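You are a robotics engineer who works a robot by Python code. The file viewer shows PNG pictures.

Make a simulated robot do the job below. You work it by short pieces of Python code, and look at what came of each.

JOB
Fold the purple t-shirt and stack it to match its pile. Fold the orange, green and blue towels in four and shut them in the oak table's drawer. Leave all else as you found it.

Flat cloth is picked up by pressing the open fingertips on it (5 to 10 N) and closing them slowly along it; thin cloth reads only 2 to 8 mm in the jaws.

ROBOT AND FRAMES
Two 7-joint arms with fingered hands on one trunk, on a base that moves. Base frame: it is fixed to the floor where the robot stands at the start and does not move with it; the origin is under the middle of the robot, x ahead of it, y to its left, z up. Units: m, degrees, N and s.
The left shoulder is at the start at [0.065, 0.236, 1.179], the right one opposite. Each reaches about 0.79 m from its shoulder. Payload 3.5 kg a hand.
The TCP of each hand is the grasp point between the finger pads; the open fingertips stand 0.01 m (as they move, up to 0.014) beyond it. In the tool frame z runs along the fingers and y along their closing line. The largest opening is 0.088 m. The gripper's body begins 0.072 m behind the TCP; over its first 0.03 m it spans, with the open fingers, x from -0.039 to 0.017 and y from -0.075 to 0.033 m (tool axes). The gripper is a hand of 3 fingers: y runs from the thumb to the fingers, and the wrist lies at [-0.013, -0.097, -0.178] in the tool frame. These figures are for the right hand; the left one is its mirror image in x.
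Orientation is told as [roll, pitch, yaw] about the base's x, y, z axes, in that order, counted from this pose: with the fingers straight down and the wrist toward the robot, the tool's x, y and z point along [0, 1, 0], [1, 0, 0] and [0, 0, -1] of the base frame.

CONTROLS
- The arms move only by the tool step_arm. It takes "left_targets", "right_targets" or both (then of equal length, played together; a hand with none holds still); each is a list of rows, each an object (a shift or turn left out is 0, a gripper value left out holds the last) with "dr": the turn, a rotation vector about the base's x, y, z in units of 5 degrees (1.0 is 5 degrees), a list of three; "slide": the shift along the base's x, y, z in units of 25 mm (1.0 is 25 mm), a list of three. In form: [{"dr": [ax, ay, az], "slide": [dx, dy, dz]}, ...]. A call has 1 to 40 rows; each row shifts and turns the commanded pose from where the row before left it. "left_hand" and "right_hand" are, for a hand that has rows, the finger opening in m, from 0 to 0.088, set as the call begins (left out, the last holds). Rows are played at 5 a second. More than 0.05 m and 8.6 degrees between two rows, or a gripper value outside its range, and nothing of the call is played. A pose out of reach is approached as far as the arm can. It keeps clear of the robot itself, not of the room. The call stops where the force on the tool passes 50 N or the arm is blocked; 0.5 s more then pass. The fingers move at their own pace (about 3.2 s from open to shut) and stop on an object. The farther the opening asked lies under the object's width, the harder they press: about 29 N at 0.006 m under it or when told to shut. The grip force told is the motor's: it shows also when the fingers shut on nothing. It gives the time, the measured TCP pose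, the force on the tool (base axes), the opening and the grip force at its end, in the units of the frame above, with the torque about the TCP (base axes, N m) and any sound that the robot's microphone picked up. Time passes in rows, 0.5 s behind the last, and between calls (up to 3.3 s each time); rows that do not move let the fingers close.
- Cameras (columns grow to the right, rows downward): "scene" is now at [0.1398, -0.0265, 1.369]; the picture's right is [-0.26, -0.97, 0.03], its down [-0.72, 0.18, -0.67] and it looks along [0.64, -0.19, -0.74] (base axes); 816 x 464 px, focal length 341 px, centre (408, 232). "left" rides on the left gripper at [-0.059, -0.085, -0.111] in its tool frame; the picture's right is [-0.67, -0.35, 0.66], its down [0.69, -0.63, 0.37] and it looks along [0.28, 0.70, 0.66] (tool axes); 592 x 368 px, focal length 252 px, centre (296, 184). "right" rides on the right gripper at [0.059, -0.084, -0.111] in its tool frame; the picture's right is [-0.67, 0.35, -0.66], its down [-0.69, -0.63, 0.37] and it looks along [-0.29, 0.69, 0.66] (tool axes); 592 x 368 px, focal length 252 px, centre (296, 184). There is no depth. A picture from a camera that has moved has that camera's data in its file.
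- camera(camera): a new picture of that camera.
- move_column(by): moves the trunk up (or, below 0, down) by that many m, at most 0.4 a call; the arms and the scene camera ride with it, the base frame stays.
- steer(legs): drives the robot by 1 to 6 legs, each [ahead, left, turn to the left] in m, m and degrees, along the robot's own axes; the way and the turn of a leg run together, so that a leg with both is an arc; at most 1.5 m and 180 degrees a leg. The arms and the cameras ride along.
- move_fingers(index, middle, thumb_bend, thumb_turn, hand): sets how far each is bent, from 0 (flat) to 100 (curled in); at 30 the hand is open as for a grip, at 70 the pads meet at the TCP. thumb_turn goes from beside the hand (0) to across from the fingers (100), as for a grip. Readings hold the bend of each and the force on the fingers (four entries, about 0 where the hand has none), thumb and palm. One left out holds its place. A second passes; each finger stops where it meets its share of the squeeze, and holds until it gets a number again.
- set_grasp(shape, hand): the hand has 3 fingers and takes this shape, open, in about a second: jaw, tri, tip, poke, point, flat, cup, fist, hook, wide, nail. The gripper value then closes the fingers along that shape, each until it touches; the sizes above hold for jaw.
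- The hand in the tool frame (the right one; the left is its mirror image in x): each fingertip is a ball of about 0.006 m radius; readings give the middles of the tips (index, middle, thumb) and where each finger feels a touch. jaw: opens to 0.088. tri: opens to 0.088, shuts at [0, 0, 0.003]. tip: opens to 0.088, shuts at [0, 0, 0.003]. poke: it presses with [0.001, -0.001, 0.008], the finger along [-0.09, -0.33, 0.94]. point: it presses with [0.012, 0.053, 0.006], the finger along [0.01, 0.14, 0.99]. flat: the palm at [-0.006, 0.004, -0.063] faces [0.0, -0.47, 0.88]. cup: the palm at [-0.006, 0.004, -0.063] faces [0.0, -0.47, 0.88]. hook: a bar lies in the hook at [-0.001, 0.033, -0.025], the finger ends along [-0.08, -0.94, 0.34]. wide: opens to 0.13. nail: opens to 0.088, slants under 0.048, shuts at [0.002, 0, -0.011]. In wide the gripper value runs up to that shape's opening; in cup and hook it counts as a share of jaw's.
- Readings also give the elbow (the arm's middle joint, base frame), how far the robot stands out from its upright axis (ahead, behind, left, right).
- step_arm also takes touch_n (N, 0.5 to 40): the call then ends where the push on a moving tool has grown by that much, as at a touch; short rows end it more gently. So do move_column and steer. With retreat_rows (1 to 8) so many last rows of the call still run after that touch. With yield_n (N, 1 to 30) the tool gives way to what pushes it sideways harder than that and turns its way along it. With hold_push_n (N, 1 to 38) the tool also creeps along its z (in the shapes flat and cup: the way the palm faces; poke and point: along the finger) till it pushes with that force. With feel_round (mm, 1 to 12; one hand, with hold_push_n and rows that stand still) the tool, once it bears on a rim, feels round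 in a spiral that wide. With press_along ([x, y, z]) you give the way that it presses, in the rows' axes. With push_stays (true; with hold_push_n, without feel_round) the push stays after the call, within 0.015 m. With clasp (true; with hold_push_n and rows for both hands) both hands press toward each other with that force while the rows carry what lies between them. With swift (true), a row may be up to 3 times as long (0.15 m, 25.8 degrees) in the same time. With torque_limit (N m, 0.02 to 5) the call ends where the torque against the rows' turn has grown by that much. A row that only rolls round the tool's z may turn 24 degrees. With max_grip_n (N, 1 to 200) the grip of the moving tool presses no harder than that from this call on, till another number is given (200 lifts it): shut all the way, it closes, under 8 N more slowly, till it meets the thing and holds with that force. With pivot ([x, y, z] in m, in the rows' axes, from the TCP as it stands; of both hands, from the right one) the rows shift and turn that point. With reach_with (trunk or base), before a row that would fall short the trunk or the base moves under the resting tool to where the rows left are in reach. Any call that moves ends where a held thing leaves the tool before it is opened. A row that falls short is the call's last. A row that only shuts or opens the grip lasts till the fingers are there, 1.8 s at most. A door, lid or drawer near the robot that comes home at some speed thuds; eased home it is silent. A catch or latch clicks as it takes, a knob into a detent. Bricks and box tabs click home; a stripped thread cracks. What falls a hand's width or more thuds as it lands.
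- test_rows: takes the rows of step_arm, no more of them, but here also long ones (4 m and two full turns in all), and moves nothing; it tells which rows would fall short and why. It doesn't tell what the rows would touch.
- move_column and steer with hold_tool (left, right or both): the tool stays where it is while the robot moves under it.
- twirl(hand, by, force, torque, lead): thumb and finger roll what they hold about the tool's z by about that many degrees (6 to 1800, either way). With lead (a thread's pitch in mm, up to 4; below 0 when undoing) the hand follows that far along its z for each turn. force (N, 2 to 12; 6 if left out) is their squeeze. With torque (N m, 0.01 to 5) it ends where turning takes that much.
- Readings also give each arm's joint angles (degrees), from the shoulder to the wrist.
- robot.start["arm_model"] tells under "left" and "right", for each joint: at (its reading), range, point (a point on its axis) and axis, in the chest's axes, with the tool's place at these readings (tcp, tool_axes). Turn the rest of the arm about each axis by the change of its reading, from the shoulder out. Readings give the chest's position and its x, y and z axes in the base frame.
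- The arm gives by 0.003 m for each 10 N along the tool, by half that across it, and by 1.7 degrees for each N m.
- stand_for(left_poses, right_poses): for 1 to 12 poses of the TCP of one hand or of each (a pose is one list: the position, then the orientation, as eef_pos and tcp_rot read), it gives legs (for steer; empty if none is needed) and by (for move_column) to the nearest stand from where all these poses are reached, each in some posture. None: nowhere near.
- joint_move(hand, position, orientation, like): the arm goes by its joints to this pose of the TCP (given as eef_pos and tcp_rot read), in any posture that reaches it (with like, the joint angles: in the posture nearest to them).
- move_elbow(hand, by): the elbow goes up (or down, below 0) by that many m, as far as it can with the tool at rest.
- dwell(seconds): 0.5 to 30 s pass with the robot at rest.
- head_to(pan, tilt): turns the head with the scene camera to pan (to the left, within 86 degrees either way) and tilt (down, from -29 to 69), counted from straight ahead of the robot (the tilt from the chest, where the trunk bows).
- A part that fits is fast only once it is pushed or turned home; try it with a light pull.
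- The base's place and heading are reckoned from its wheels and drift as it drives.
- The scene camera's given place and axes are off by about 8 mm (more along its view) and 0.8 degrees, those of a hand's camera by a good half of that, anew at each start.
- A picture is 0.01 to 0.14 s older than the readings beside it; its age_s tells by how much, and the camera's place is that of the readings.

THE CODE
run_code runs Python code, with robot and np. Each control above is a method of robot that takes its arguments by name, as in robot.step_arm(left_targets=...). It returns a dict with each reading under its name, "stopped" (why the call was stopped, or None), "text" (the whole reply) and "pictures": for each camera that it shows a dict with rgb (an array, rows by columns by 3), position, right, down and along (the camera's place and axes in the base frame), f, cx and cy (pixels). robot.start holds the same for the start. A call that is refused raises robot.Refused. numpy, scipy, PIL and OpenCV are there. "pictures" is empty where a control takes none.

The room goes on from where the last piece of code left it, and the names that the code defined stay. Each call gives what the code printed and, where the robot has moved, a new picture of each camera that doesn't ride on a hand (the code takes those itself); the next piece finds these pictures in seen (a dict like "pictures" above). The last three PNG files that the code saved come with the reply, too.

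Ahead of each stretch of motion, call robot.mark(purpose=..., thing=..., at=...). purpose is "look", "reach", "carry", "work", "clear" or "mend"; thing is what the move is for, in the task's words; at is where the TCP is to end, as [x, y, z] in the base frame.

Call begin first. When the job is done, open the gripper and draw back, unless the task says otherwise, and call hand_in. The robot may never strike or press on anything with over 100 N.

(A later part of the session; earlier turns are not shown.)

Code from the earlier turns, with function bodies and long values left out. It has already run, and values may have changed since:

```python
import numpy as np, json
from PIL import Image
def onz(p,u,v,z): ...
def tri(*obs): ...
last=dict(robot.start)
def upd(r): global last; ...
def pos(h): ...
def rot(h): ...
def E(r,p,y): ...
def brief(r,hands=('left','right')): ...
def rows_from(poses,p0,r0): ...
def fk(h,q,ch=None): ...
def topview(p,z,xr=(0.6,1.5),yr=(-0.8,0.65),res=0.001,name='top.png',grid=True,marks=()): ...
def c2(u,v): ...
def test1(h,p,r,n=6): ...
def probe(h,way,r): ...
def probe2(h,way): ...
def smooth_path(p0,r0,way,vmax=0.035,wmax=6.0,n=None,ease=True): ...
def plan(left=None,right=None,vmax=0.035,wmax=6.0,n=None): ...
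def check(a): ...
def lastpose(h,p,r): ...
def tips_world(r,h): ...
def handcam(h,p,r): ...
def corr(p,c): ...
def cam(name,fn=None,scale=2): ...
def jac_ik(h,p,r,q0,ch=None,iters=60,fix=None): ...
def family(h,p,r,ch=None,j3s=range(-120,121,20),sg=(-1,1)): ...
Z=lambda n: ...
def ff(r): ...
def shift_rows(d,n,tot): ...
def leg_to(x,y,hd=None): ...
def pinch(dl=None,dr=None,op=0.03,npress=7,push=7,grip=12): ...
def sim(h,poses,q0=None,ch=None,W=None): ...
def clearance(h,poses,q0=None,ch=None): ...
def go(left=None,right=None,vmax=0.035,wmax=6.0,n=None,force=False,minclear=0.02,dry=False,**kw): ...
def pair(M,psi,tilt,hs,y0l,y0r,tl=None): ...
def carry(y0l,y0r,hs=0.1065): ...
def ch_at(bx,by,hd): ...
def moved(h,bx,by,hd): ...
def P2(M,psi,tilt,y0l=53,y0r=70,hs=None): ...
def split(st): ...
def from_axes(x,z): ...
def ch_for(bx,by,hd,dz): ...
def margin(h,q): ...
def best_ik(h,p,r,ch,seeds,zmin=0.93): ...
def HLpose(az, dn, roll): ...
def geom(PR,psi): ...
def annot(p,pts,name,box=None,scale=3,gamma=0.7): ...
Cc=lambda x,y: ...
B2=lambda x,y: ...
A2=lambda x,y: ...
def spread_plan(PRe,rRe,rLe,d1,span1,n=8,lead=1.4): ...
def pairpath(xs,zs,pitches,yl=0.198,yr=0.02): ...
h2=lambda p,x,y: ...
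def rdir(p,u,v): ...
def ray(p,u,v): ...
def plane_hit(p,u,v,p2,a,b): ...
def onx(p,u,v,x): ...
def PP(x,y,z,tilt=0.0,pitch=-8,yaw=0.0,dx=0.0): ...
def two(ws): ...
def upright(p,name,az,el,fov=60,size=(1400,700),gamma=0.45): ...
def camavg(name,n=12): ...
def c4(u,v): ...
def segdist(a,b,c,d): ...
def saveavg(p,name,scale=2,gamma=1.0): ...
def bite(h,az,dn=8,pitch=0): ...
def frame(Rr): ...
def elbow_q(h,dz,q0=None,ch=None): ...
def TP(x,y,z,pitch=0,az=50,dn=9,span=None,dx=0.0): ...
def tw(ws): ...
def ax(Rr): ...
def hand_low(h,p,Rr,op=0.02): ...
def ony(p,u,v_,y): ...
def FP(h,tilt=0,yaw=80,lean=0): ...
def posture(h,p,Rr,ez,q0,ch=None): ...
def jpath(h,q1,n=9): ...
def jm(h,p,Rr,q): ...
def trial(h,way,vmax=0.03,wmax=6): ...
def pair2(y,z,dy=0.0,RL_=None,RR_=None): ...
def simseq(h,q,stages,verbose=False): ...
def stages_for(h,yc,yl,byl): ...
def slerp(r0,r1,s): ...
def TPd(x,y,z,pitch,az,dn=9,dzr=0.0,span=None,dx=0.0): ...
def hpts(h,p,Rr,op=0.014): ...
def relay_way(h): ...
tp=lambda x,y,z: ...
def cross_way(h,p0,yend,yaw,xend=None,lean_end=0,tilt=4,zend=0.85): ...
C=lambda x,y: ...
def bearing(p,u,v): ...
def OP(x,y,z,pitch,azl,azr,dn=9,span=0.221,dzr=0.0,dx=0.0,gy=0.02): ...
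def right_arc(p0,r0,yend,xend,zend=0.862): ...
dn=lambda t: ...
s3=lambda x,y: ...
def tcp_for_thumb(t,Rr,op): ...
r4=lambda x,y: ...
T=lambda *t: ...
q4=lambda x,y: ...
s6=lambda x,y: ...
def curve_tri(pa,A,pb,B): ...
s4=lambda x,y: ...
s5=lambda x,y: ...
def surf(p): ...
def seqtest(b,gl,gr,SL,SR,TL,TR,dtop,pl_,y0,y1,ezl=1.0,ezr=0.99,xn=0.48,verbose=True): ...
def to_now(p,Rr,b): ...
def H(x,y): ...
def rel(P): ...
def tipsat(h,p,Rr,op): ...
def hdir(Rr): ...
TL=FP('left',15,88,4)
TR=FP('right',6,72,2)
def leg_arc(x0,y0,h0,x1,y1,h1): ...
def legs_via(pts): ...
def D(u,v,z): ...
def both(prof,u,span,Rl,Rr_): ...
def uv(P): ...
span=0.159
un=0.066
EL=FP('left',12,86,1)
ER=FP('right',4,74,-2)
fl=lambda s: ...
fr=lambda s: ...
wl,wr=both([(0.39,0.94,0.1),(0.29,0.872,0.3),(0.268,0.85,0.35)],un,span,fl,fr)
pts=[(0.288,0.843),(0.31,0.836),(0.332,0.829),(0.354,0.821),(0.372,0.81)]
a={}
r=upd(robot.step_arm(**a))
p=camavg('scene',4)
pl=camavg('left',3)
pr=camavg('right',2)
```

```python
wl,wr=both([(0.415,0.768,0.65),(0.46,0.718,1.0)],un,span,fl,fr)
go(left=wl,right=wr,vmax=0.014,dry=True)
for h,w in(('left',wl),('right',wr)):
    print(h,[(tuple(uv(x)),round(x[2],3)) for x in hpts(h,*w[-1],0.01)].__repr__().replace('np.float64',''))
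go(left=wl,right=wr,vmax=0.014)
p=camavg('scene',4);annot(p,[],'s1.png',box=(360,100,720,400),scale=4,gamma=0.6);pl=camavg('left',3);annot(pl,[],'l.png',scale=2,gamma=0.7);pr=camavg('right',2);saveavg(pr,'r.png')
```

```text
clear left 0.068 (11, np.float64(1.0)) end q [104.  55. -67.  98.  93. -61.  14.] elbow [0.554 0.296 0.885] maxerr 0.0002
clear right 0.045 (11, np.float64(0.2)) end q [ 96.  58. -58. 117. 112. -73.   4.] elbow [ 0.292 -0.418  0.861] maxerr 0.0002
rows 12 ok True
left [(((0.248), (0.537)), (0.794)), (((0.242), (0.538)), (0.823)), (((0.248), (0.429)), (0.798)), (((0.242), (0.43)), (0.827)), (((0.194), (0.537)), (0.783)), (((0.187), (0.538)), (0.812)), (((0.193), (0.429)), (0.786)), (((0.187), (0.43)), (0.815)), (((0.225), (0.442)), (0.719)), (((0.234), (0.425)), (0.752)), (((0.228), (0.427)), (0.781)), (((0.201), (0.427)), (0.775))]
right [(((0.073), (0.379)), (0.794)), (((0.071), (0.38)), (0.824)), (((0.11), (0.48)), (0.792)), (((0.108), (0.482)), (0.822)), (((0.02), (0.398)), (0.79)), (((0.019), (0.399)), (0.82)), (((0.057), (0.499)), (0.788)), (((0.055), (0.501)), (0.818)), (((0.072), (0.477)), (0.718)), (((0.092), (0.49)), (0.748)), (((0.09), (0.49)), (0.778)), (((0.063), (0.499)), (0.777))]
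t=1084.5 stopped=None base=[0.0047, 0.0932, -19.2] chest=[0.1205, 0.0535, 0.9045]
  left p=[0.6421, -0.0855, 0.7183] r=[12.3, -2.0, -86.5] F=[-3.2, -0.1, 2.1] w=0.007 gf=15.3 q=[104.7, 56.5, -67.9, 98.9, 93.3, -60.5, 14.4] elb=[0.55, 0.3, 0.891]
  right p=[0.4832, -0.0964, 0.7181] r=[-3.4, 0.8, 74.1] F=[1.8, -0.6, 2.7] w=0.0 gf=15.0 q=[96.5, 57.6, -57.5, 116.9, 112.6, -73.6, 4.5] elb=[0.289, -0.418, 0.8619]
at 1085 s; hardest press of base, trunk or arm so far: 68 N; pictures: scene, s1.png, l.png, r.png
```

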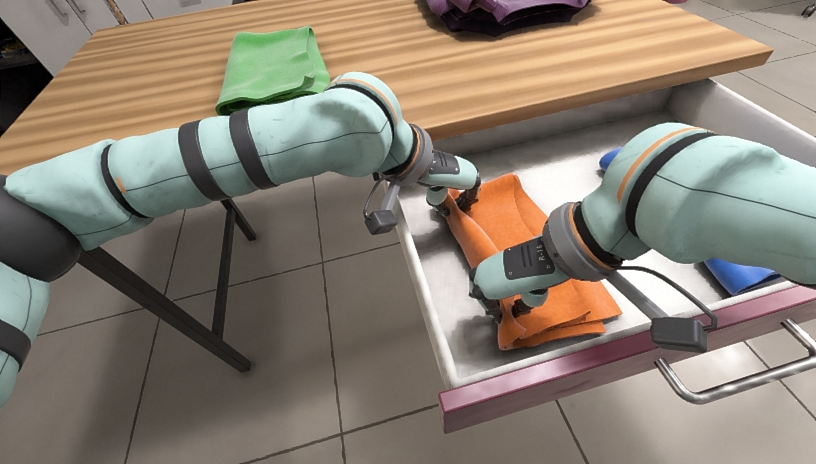

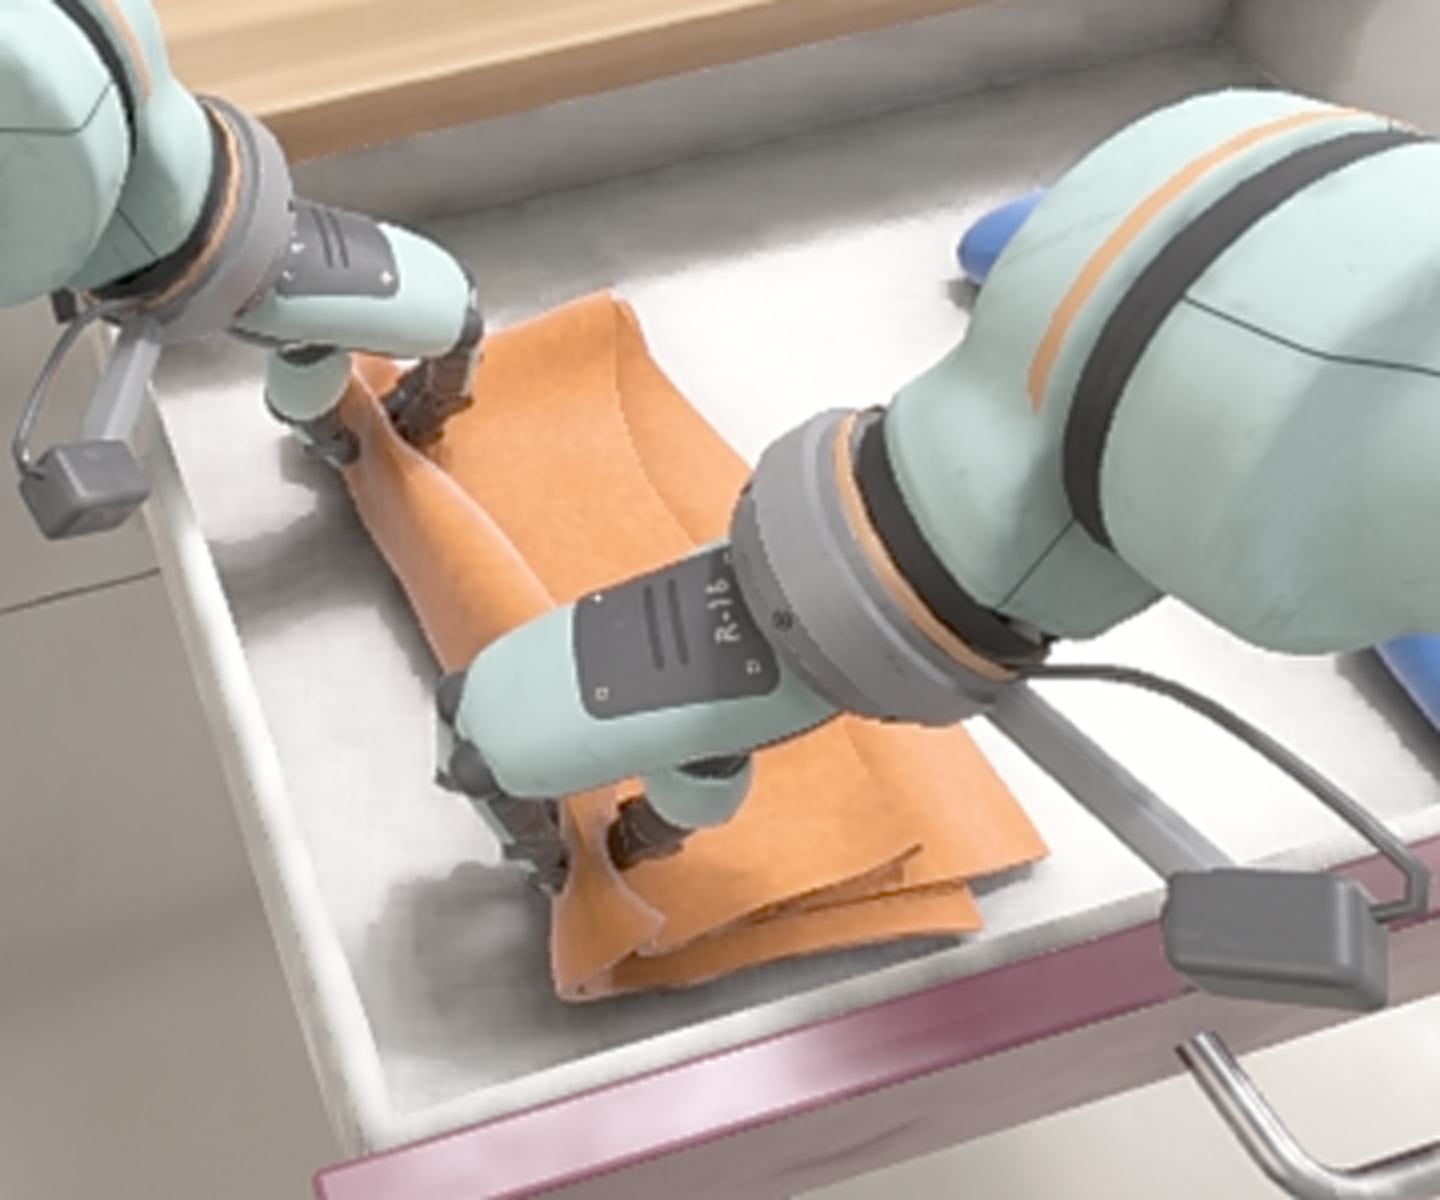

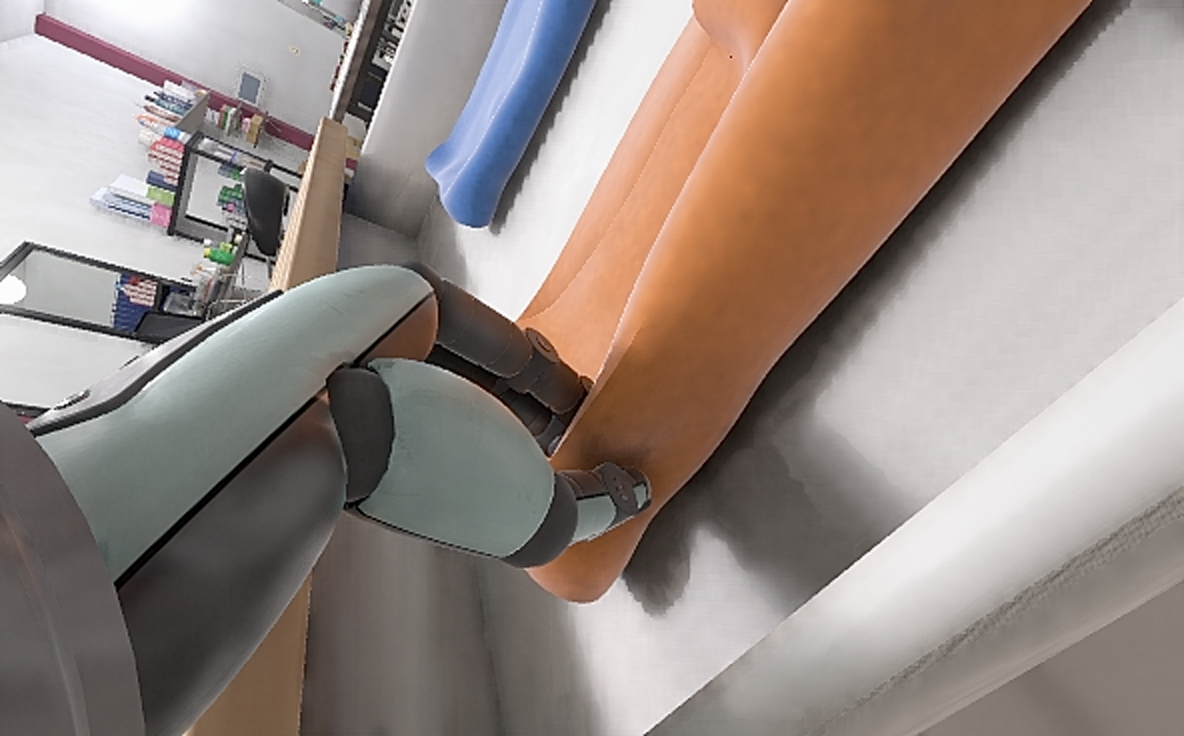

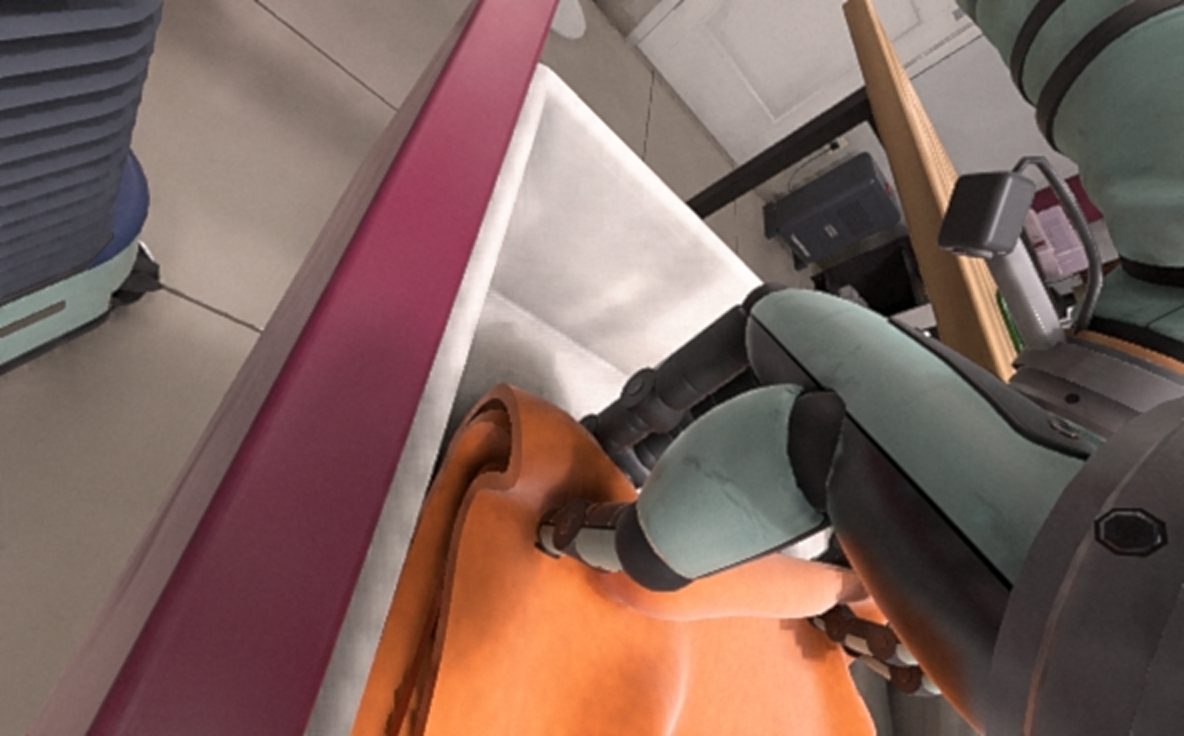

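```python
robot.mark(purpose='clear',thing='orange towel',at=(pos('right')+[0,0.01,0.09]).tolist())
a={}
for h,d in(('left',-hdir(EL)),('right',hdir(ER))):
    a[h+'_targets']=shift_rows(d*0.011+[0,0,-0.003],7,7)+shift_rows(np.array([0,0,0.09]),5,5)
r=upd(robot.step_arm(**a,left_hand=0.04,right_hand=0.04));brief(r)
p=camavg('scene',4);annot(p,[],'s1.png',box=(360,100,720,400),scale=4,gamma=0.6);pl=camavg('left',3);annot(pl,[],'l.png',scale=2,gamma=0.7);pr=camavg('right',2);saveavg(pr,'r.png')
```

```text
t=1088.0 stopped=None base=[0.0047, 0.0932, -19.2] chest=[0.1206, 0.0535, 0.9045]
  left p=[0.6409, -0.0754, 0.8051] r=[12.3, -1.9, -86.4] F=[-1.0, 1.5, 0.1] w=0.0403 gf=0.1 q=[113.4, 60.0, -64.8, 98.8, 106.0, -69.6, 15.3] elb=[0.548, 0.306, 0.936]
  right p=[0.4861, -0.0851, 0.8056] r=[-3.4, 0.8, 74.1] F=[-1.2, 0.1, -0.5] w=0.0403 gf=0.1 q=[108.7, 57.8, -55.4, 114.0, 125.1, -80.2, 9.9] elb=[0.304, -0.407, 0.917]
at 1088 s; hardest press of base, trunk or arm so far: 68 N; pictures: scene, s1.png, l.png, r.png
```

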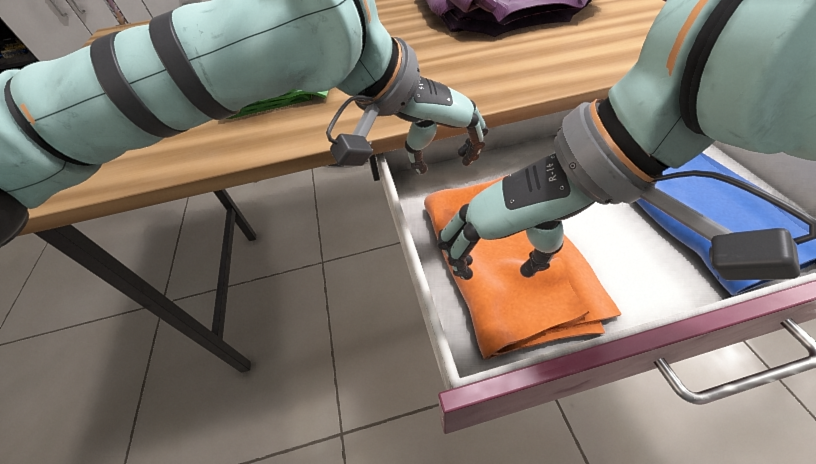

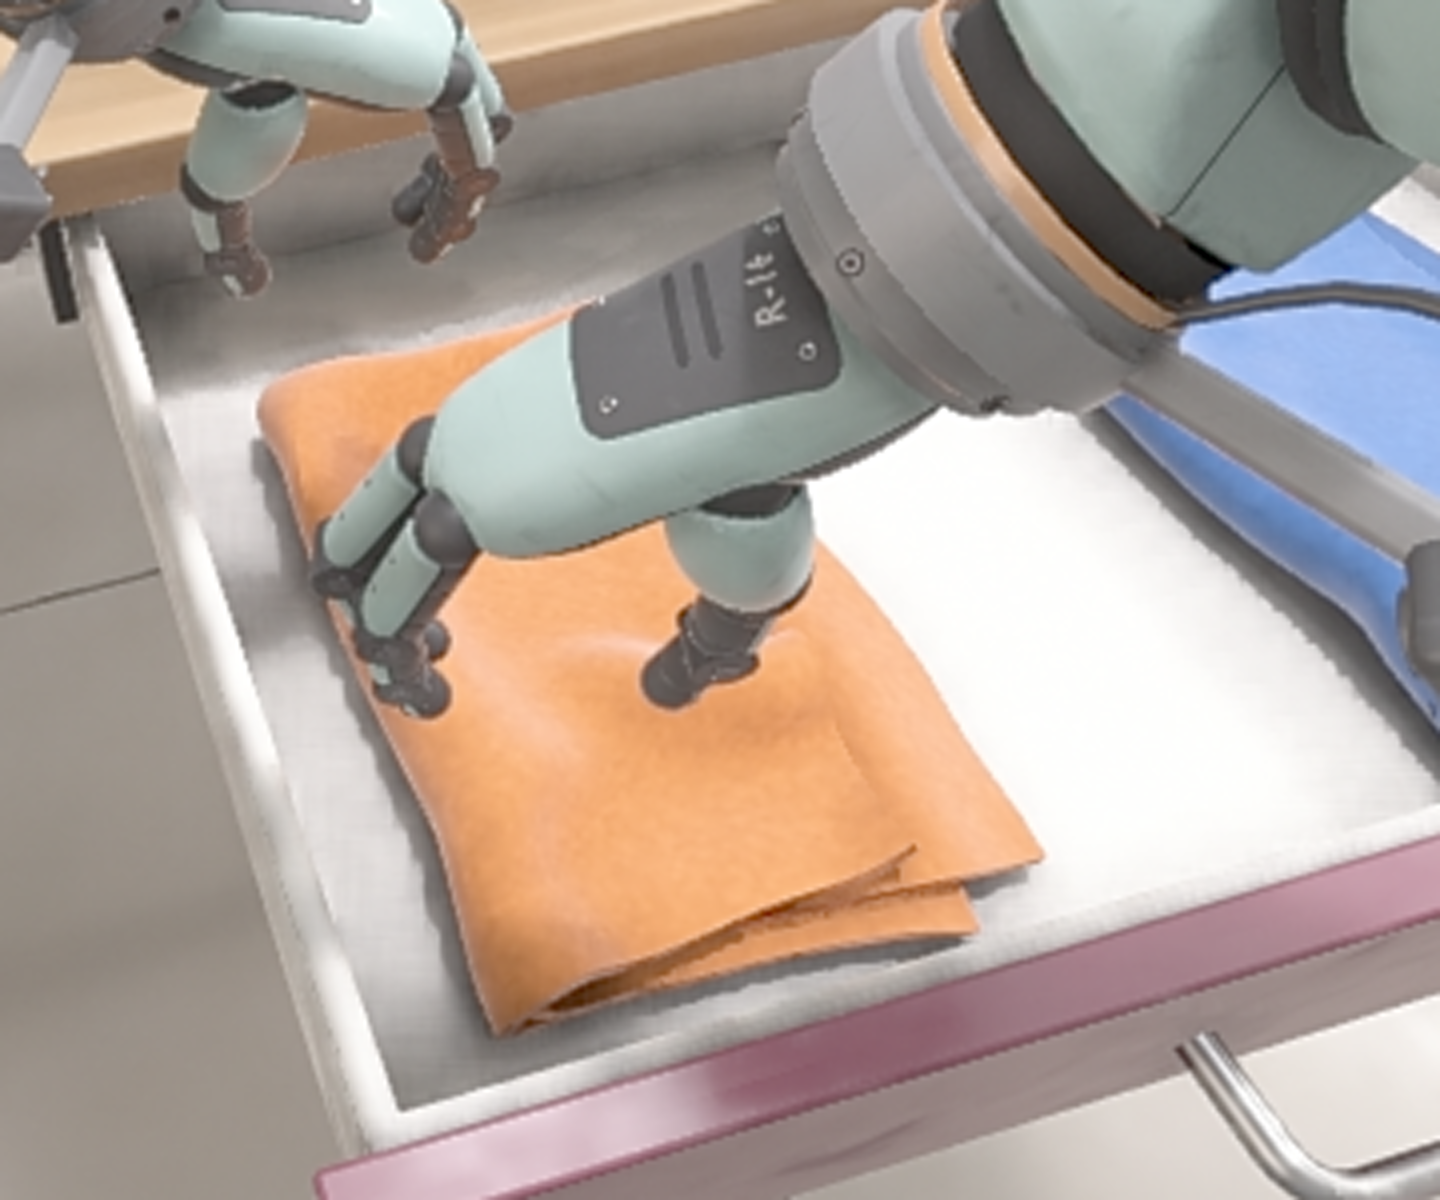

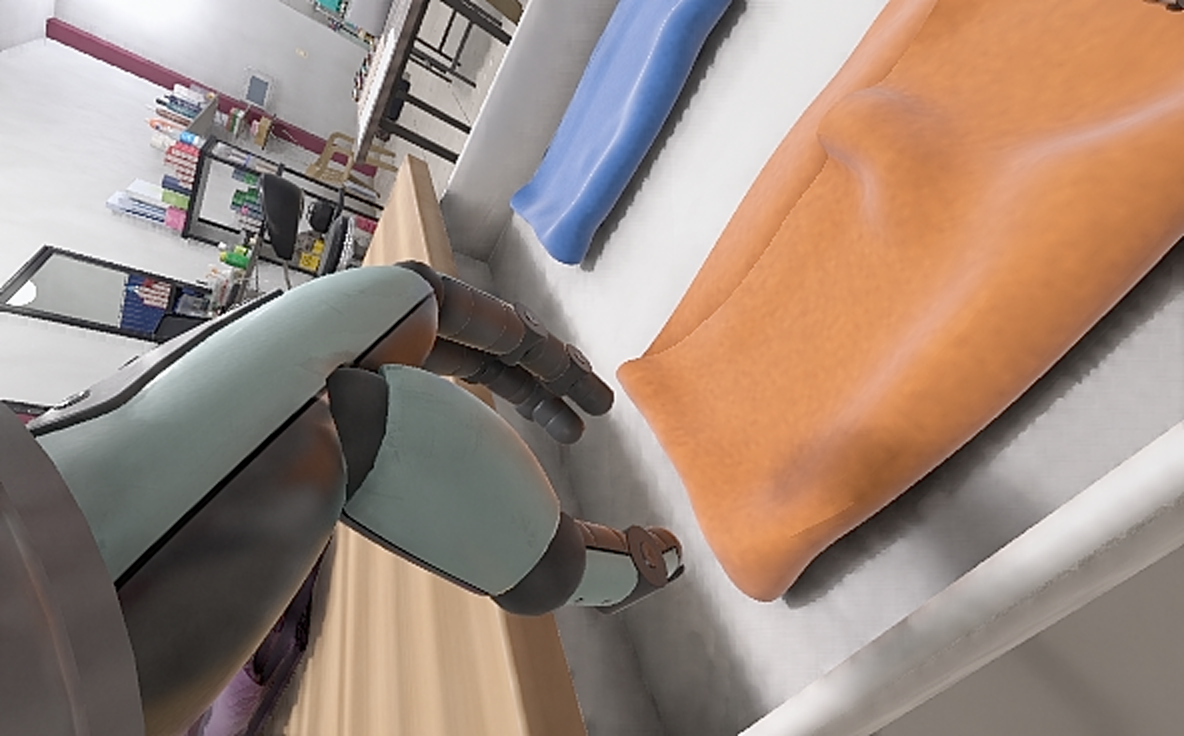

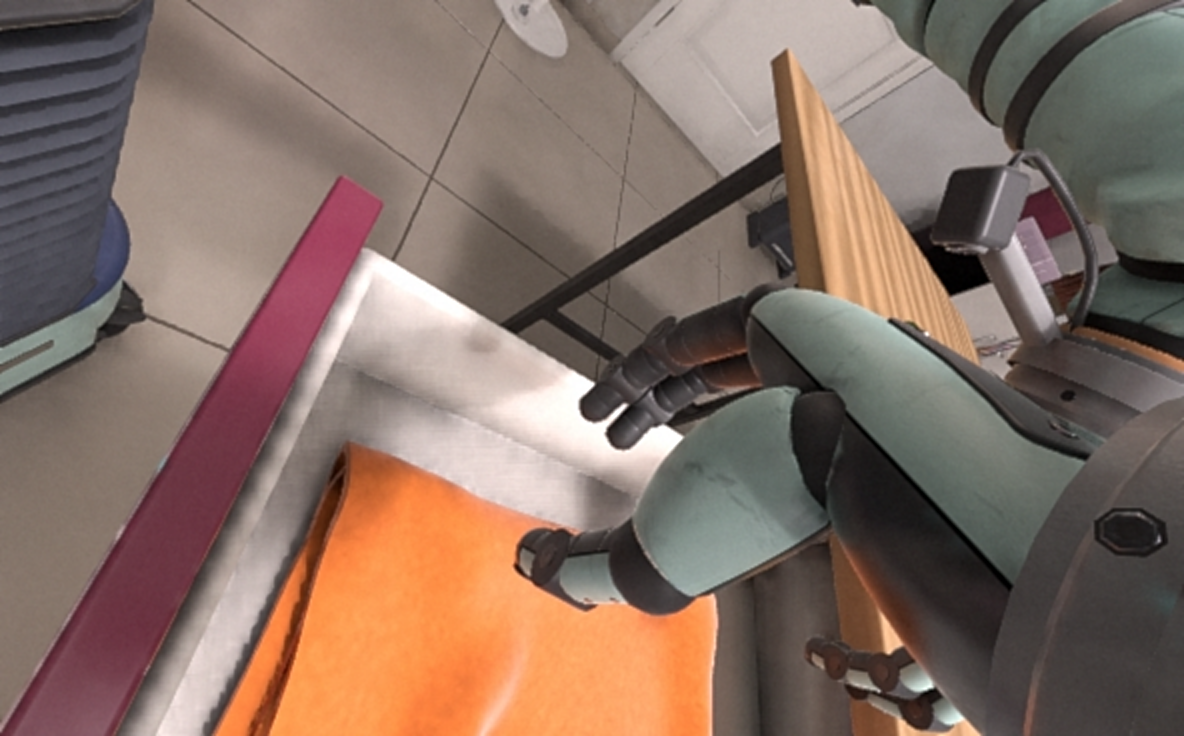

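```python
bx,by,bh=last['robot x, y, heading'];B=(0.36,0.41)
gL=FP('left',12,88,8);gR=FP('right',4,74,-6)
ggl=np.array([1.035,0.218,0.817]);ggr=np.array([0.878,0.21,0.817])
robot.mark(purpose='reach',thing='green towel',at=(ggr+[0,0,0.115]).tolist())
off=np.array([bx-B[0],by-B[1],0.115])
go(left=[(pos('left')+[0.005,-0.005,0.06],rot('left')),(ggl+off,gL)],right=[(pos('right')+[0.005,-0.005,0.06],rot('right')),(ggr+off,gR)],vmax=0.03,left_hand=0.055,right_hand=0.055)
pO=camavg('scene',5);annot(pO,[],'s2.png',box=(380,100,816,400),scale=3.5,gamma=0.8)
print('orange',[uv(onz(pO,*x,z)) for x,z in [((486,358),0.695),((621,314),0.695),((604,333),0.69),((425,201),0.705)]])
r=upd(robot.steer(legs=legs_via([(B[0],B[1],None)])));brief(r);print([l for l in r['text'].split('\n') if 'lean' in l or 'stop' in l])
p=camavg('scene',6);pl=camavg('left',3);pr=camavg('right',3)
XR,YR=(0.76,1.14),(0.0,0.32)
a=topview(p,0.82,XR,YR,0.0007,'t0.png');b=topview(pl,0.82,XR,YR,0.0007,'t1.png');c=topview(pr,0.82,XR,YR,0.0007,'t2.png')
im=np.hstack([np.array(Image.open(f)) for f in('t0.png','t1.png','t2.png')])
Image.open('s2.png').save('s3.png');saveavg(p,'s0.png');Image.fromarray(im).save('t3.png')
```

```text
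t=1089.9 stopped=None base=[0.0047, 0.0932, -19.2] chest=[0.1208, 0.0535, 0.9044]
  left p=[0.6803, -0.0991, 0.9324] r=[11.6, -8.2, -89.5] F=[-2.6, -0.3, 1.3] w=0.0536 gf=0.1 q=[123.7, 53.5, -57.6, 76.0, 122.7, -80.1, 2.8] elb=[0.545, 0.263, 0.978]
  right p=[0.523, -0.107, 0.9321] r=[-4.1, 4.8, 73.7] F=[-0.2, 0.7, -0.3] w=0.0533 gf=0.0 q=[127.4, 54.5, -56.4, 92.1, 145.4, -99.5, 9.8] elb=[0.318, -0.373, 0.997]
orange [array([0.03 , 0.486]), array([0.035, 0.325]), array([0.022, 0.353]), array([0.265, 0.487])]
t=1093.0 stopped=None base=[0.3578, 0.4009, -19.2] chest=[0.4723, 0.3633, 0.9044]
  left p=[1.0314, 0.2107, 0.9322] r=[11.8, -8.3, -89.5] F=[-0.6, 0.3, -0.5] w=0.0536 gf=0.0 q=[123.6, 53.7, -57.6, 76.4, 122.4, -79.9, 2.9] elb=[0.896, 0.573, 0.978]
  right p=[0.8745, 0.2027, 0.9316] r=[-4.1, 4.8, 73.6] F=[0.1, 0.4, 0.9] w=0.0533 gf=0.1 q=[127.4, 54.6, -56.4, 92.2, 145.3, -99.4, 9.8] elb=[0.669, -0.063, 0.997]
['stops so far: 2']
at 1093 s; hardest press of base, trunk or arm so far: 68 N; pictures: scene, s3.png, s0.png, t3.png
```

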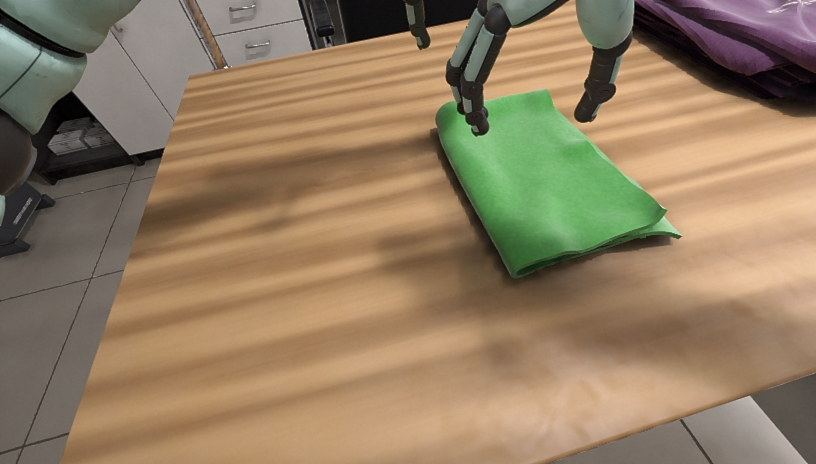

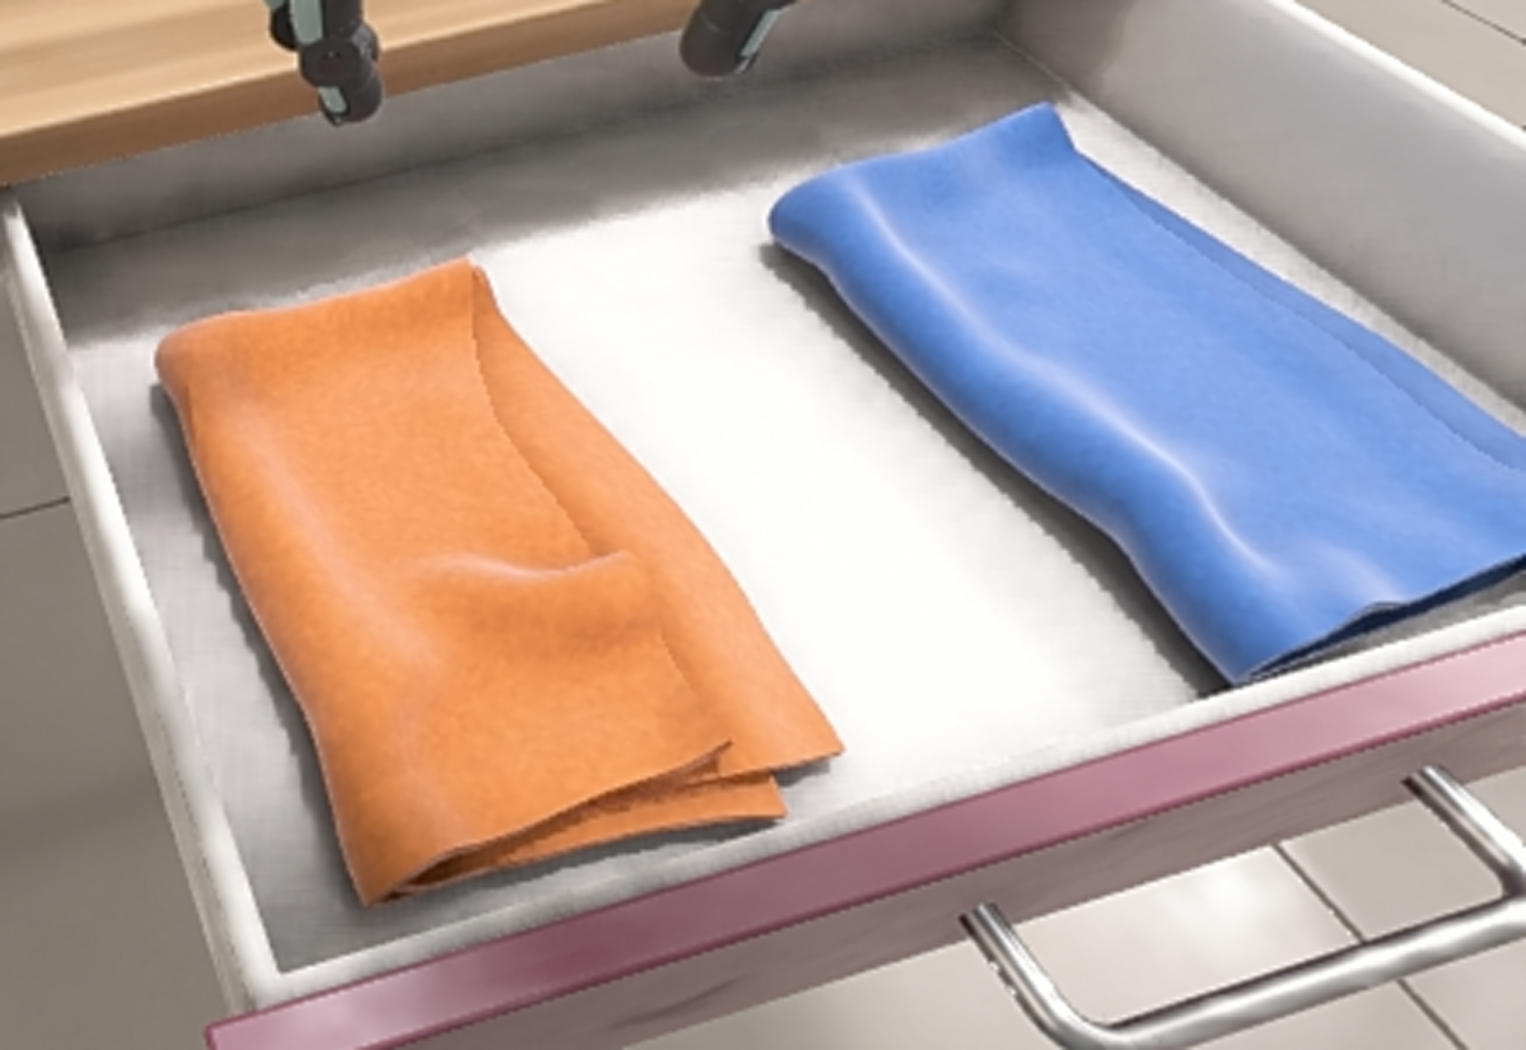

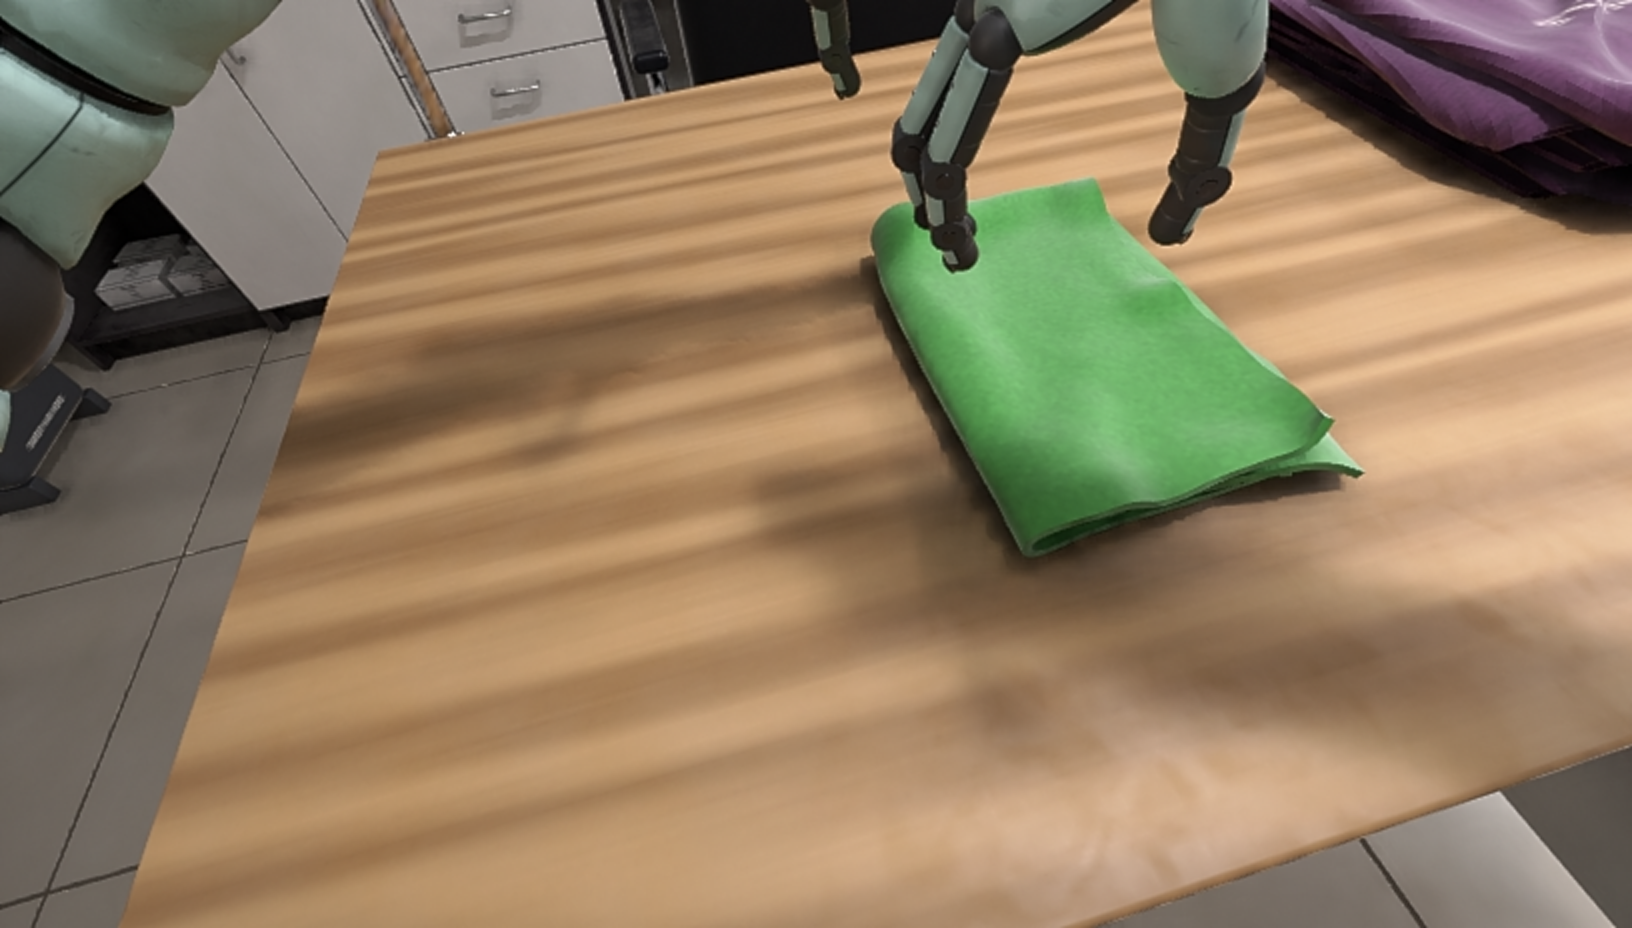

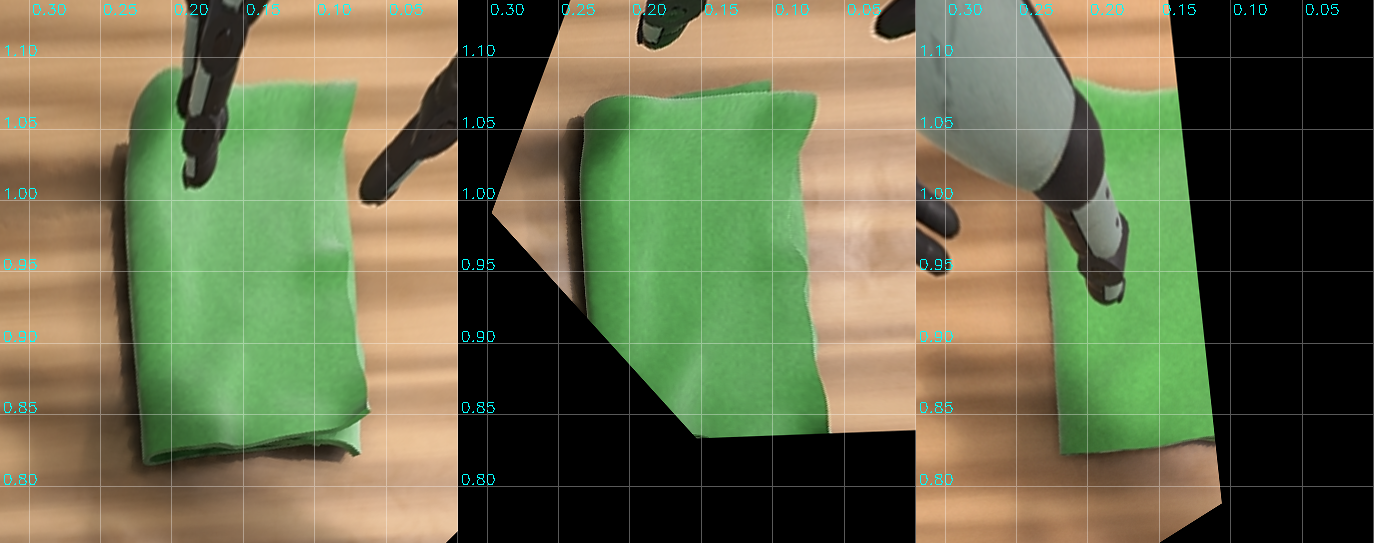

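```python
gL=FP('left',12,87,8);gR=FP('right',4,76,-6)
ggl=np.array([1.028,0.220,0.817]);ggr=np.array([0.871,0.211,0.817])
print(tipsat('left',ggl,gL,0.055));print(tipsat('right',ggr,gR,0.055))
robot.mark(purpose='reach',thing='green towel',at=ggr.tolist())
go(left=[(ggl+[0,0,0.04],gL),(ggl+[0,0,0.003],gL)],right=[(ggr+[0,0,0.04],gR),(ggr+[0,0,0.003],gR)],vmax=0.014)
r=upd(robot.step_arm(left_targets=Z(6),right_targets=Z(6),hold_push_n=9));brief(r)
for h in('left','right'): print(h,tips_world(r,h).round(4),r[h+'_finger forces'])
pl=camavg('left',2);pr=camavg('right',2);saveavg(pl,'l.png');saveavg(pr,'r.png');p=camavg('scene',3);annot(p,[],'s1.png',box=(380,60,720,310),scale=4)
```

```text
[[1.0245 0.186  0.818 ]
 [1.0382 0.1867 0.8209]
 [1.0276 0.2534 0.8106]]
[[0.8746 0.2444 0.8107]
 [0.8882 0.241  0.8117]
 [0.8627 0.178  0.8185]]
t=1095.7 stopped=None base=[0.3576, 0.4008, -19.2] chest=[0.4715, 0.3633, 0.9046]
  left p=[1.0271, 0.2195, 0.8201] r=[12.3, -8.5, -89.0] F=[-0.3, 1.2, 2.9] w=0.0536 gf=0.0 q=[109.1, 57.0, -57.9, 89.7, 108.6, -66.6, 2.6] elb=[0.902, 0.606, 0.916]
  right p=[0.87, 0.2108, 0.8203] r=[-4.1, 5.0, 75.5] F=[0.8, -0.2, 2.7] w=0.0533 gf=0.0 q=[112.8, 54.1, -56.6, 103.6, 130.1, -88.3, 5.9] elb=[0.671, -0.08, 0.929]
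t=1097.1 stopped=None base=[0.3576, 0.4008, -19.2] chest=[0.4703, 0.364, 0.9049]
  left p=[1.0283, 0.2193, 0.8158] r=[12.3, -8.8, -89.1] F=[-2.2, 1.1, 5.5] w=0.0551 gf=0.0 q=[108.3, 56.7, -57.8, 89.3, 108.2, -65.8, 1.8] elb=[0.902, 0.606, 0.912]
  right p=[0.8696, 0.2112, 0.8165] r=[-4.2, 5.2, 75.5] F=[0.9, 0.9, 7.8] w=0.0573 gf=0.0 q=[112.3, 54.0, -56.8, 103.7, 129.5, -88.1, 5.8] elb=[0.671, -0.08, 0.927]
left [[1.0245 0.1855 0.8173]
 [1.0385 0.1864 0.8198]
 [1.0281 0.2525 0.8078]] [0.0, 0.1, 0.0, 0.0, 0.1, 0.0]
right [[0.8733 0.2439 0.8102]
 [0.8867 0.24   0.8094]
 [0.862  0.1782 0.8169]] [0.0, 0.0, 0.0, 0.0, 0.0, 0.0]
at 1097 s; hardest press of base, trunk or arm so far: 68 N; pictures: scene, l.png, r.png, s1.png
```

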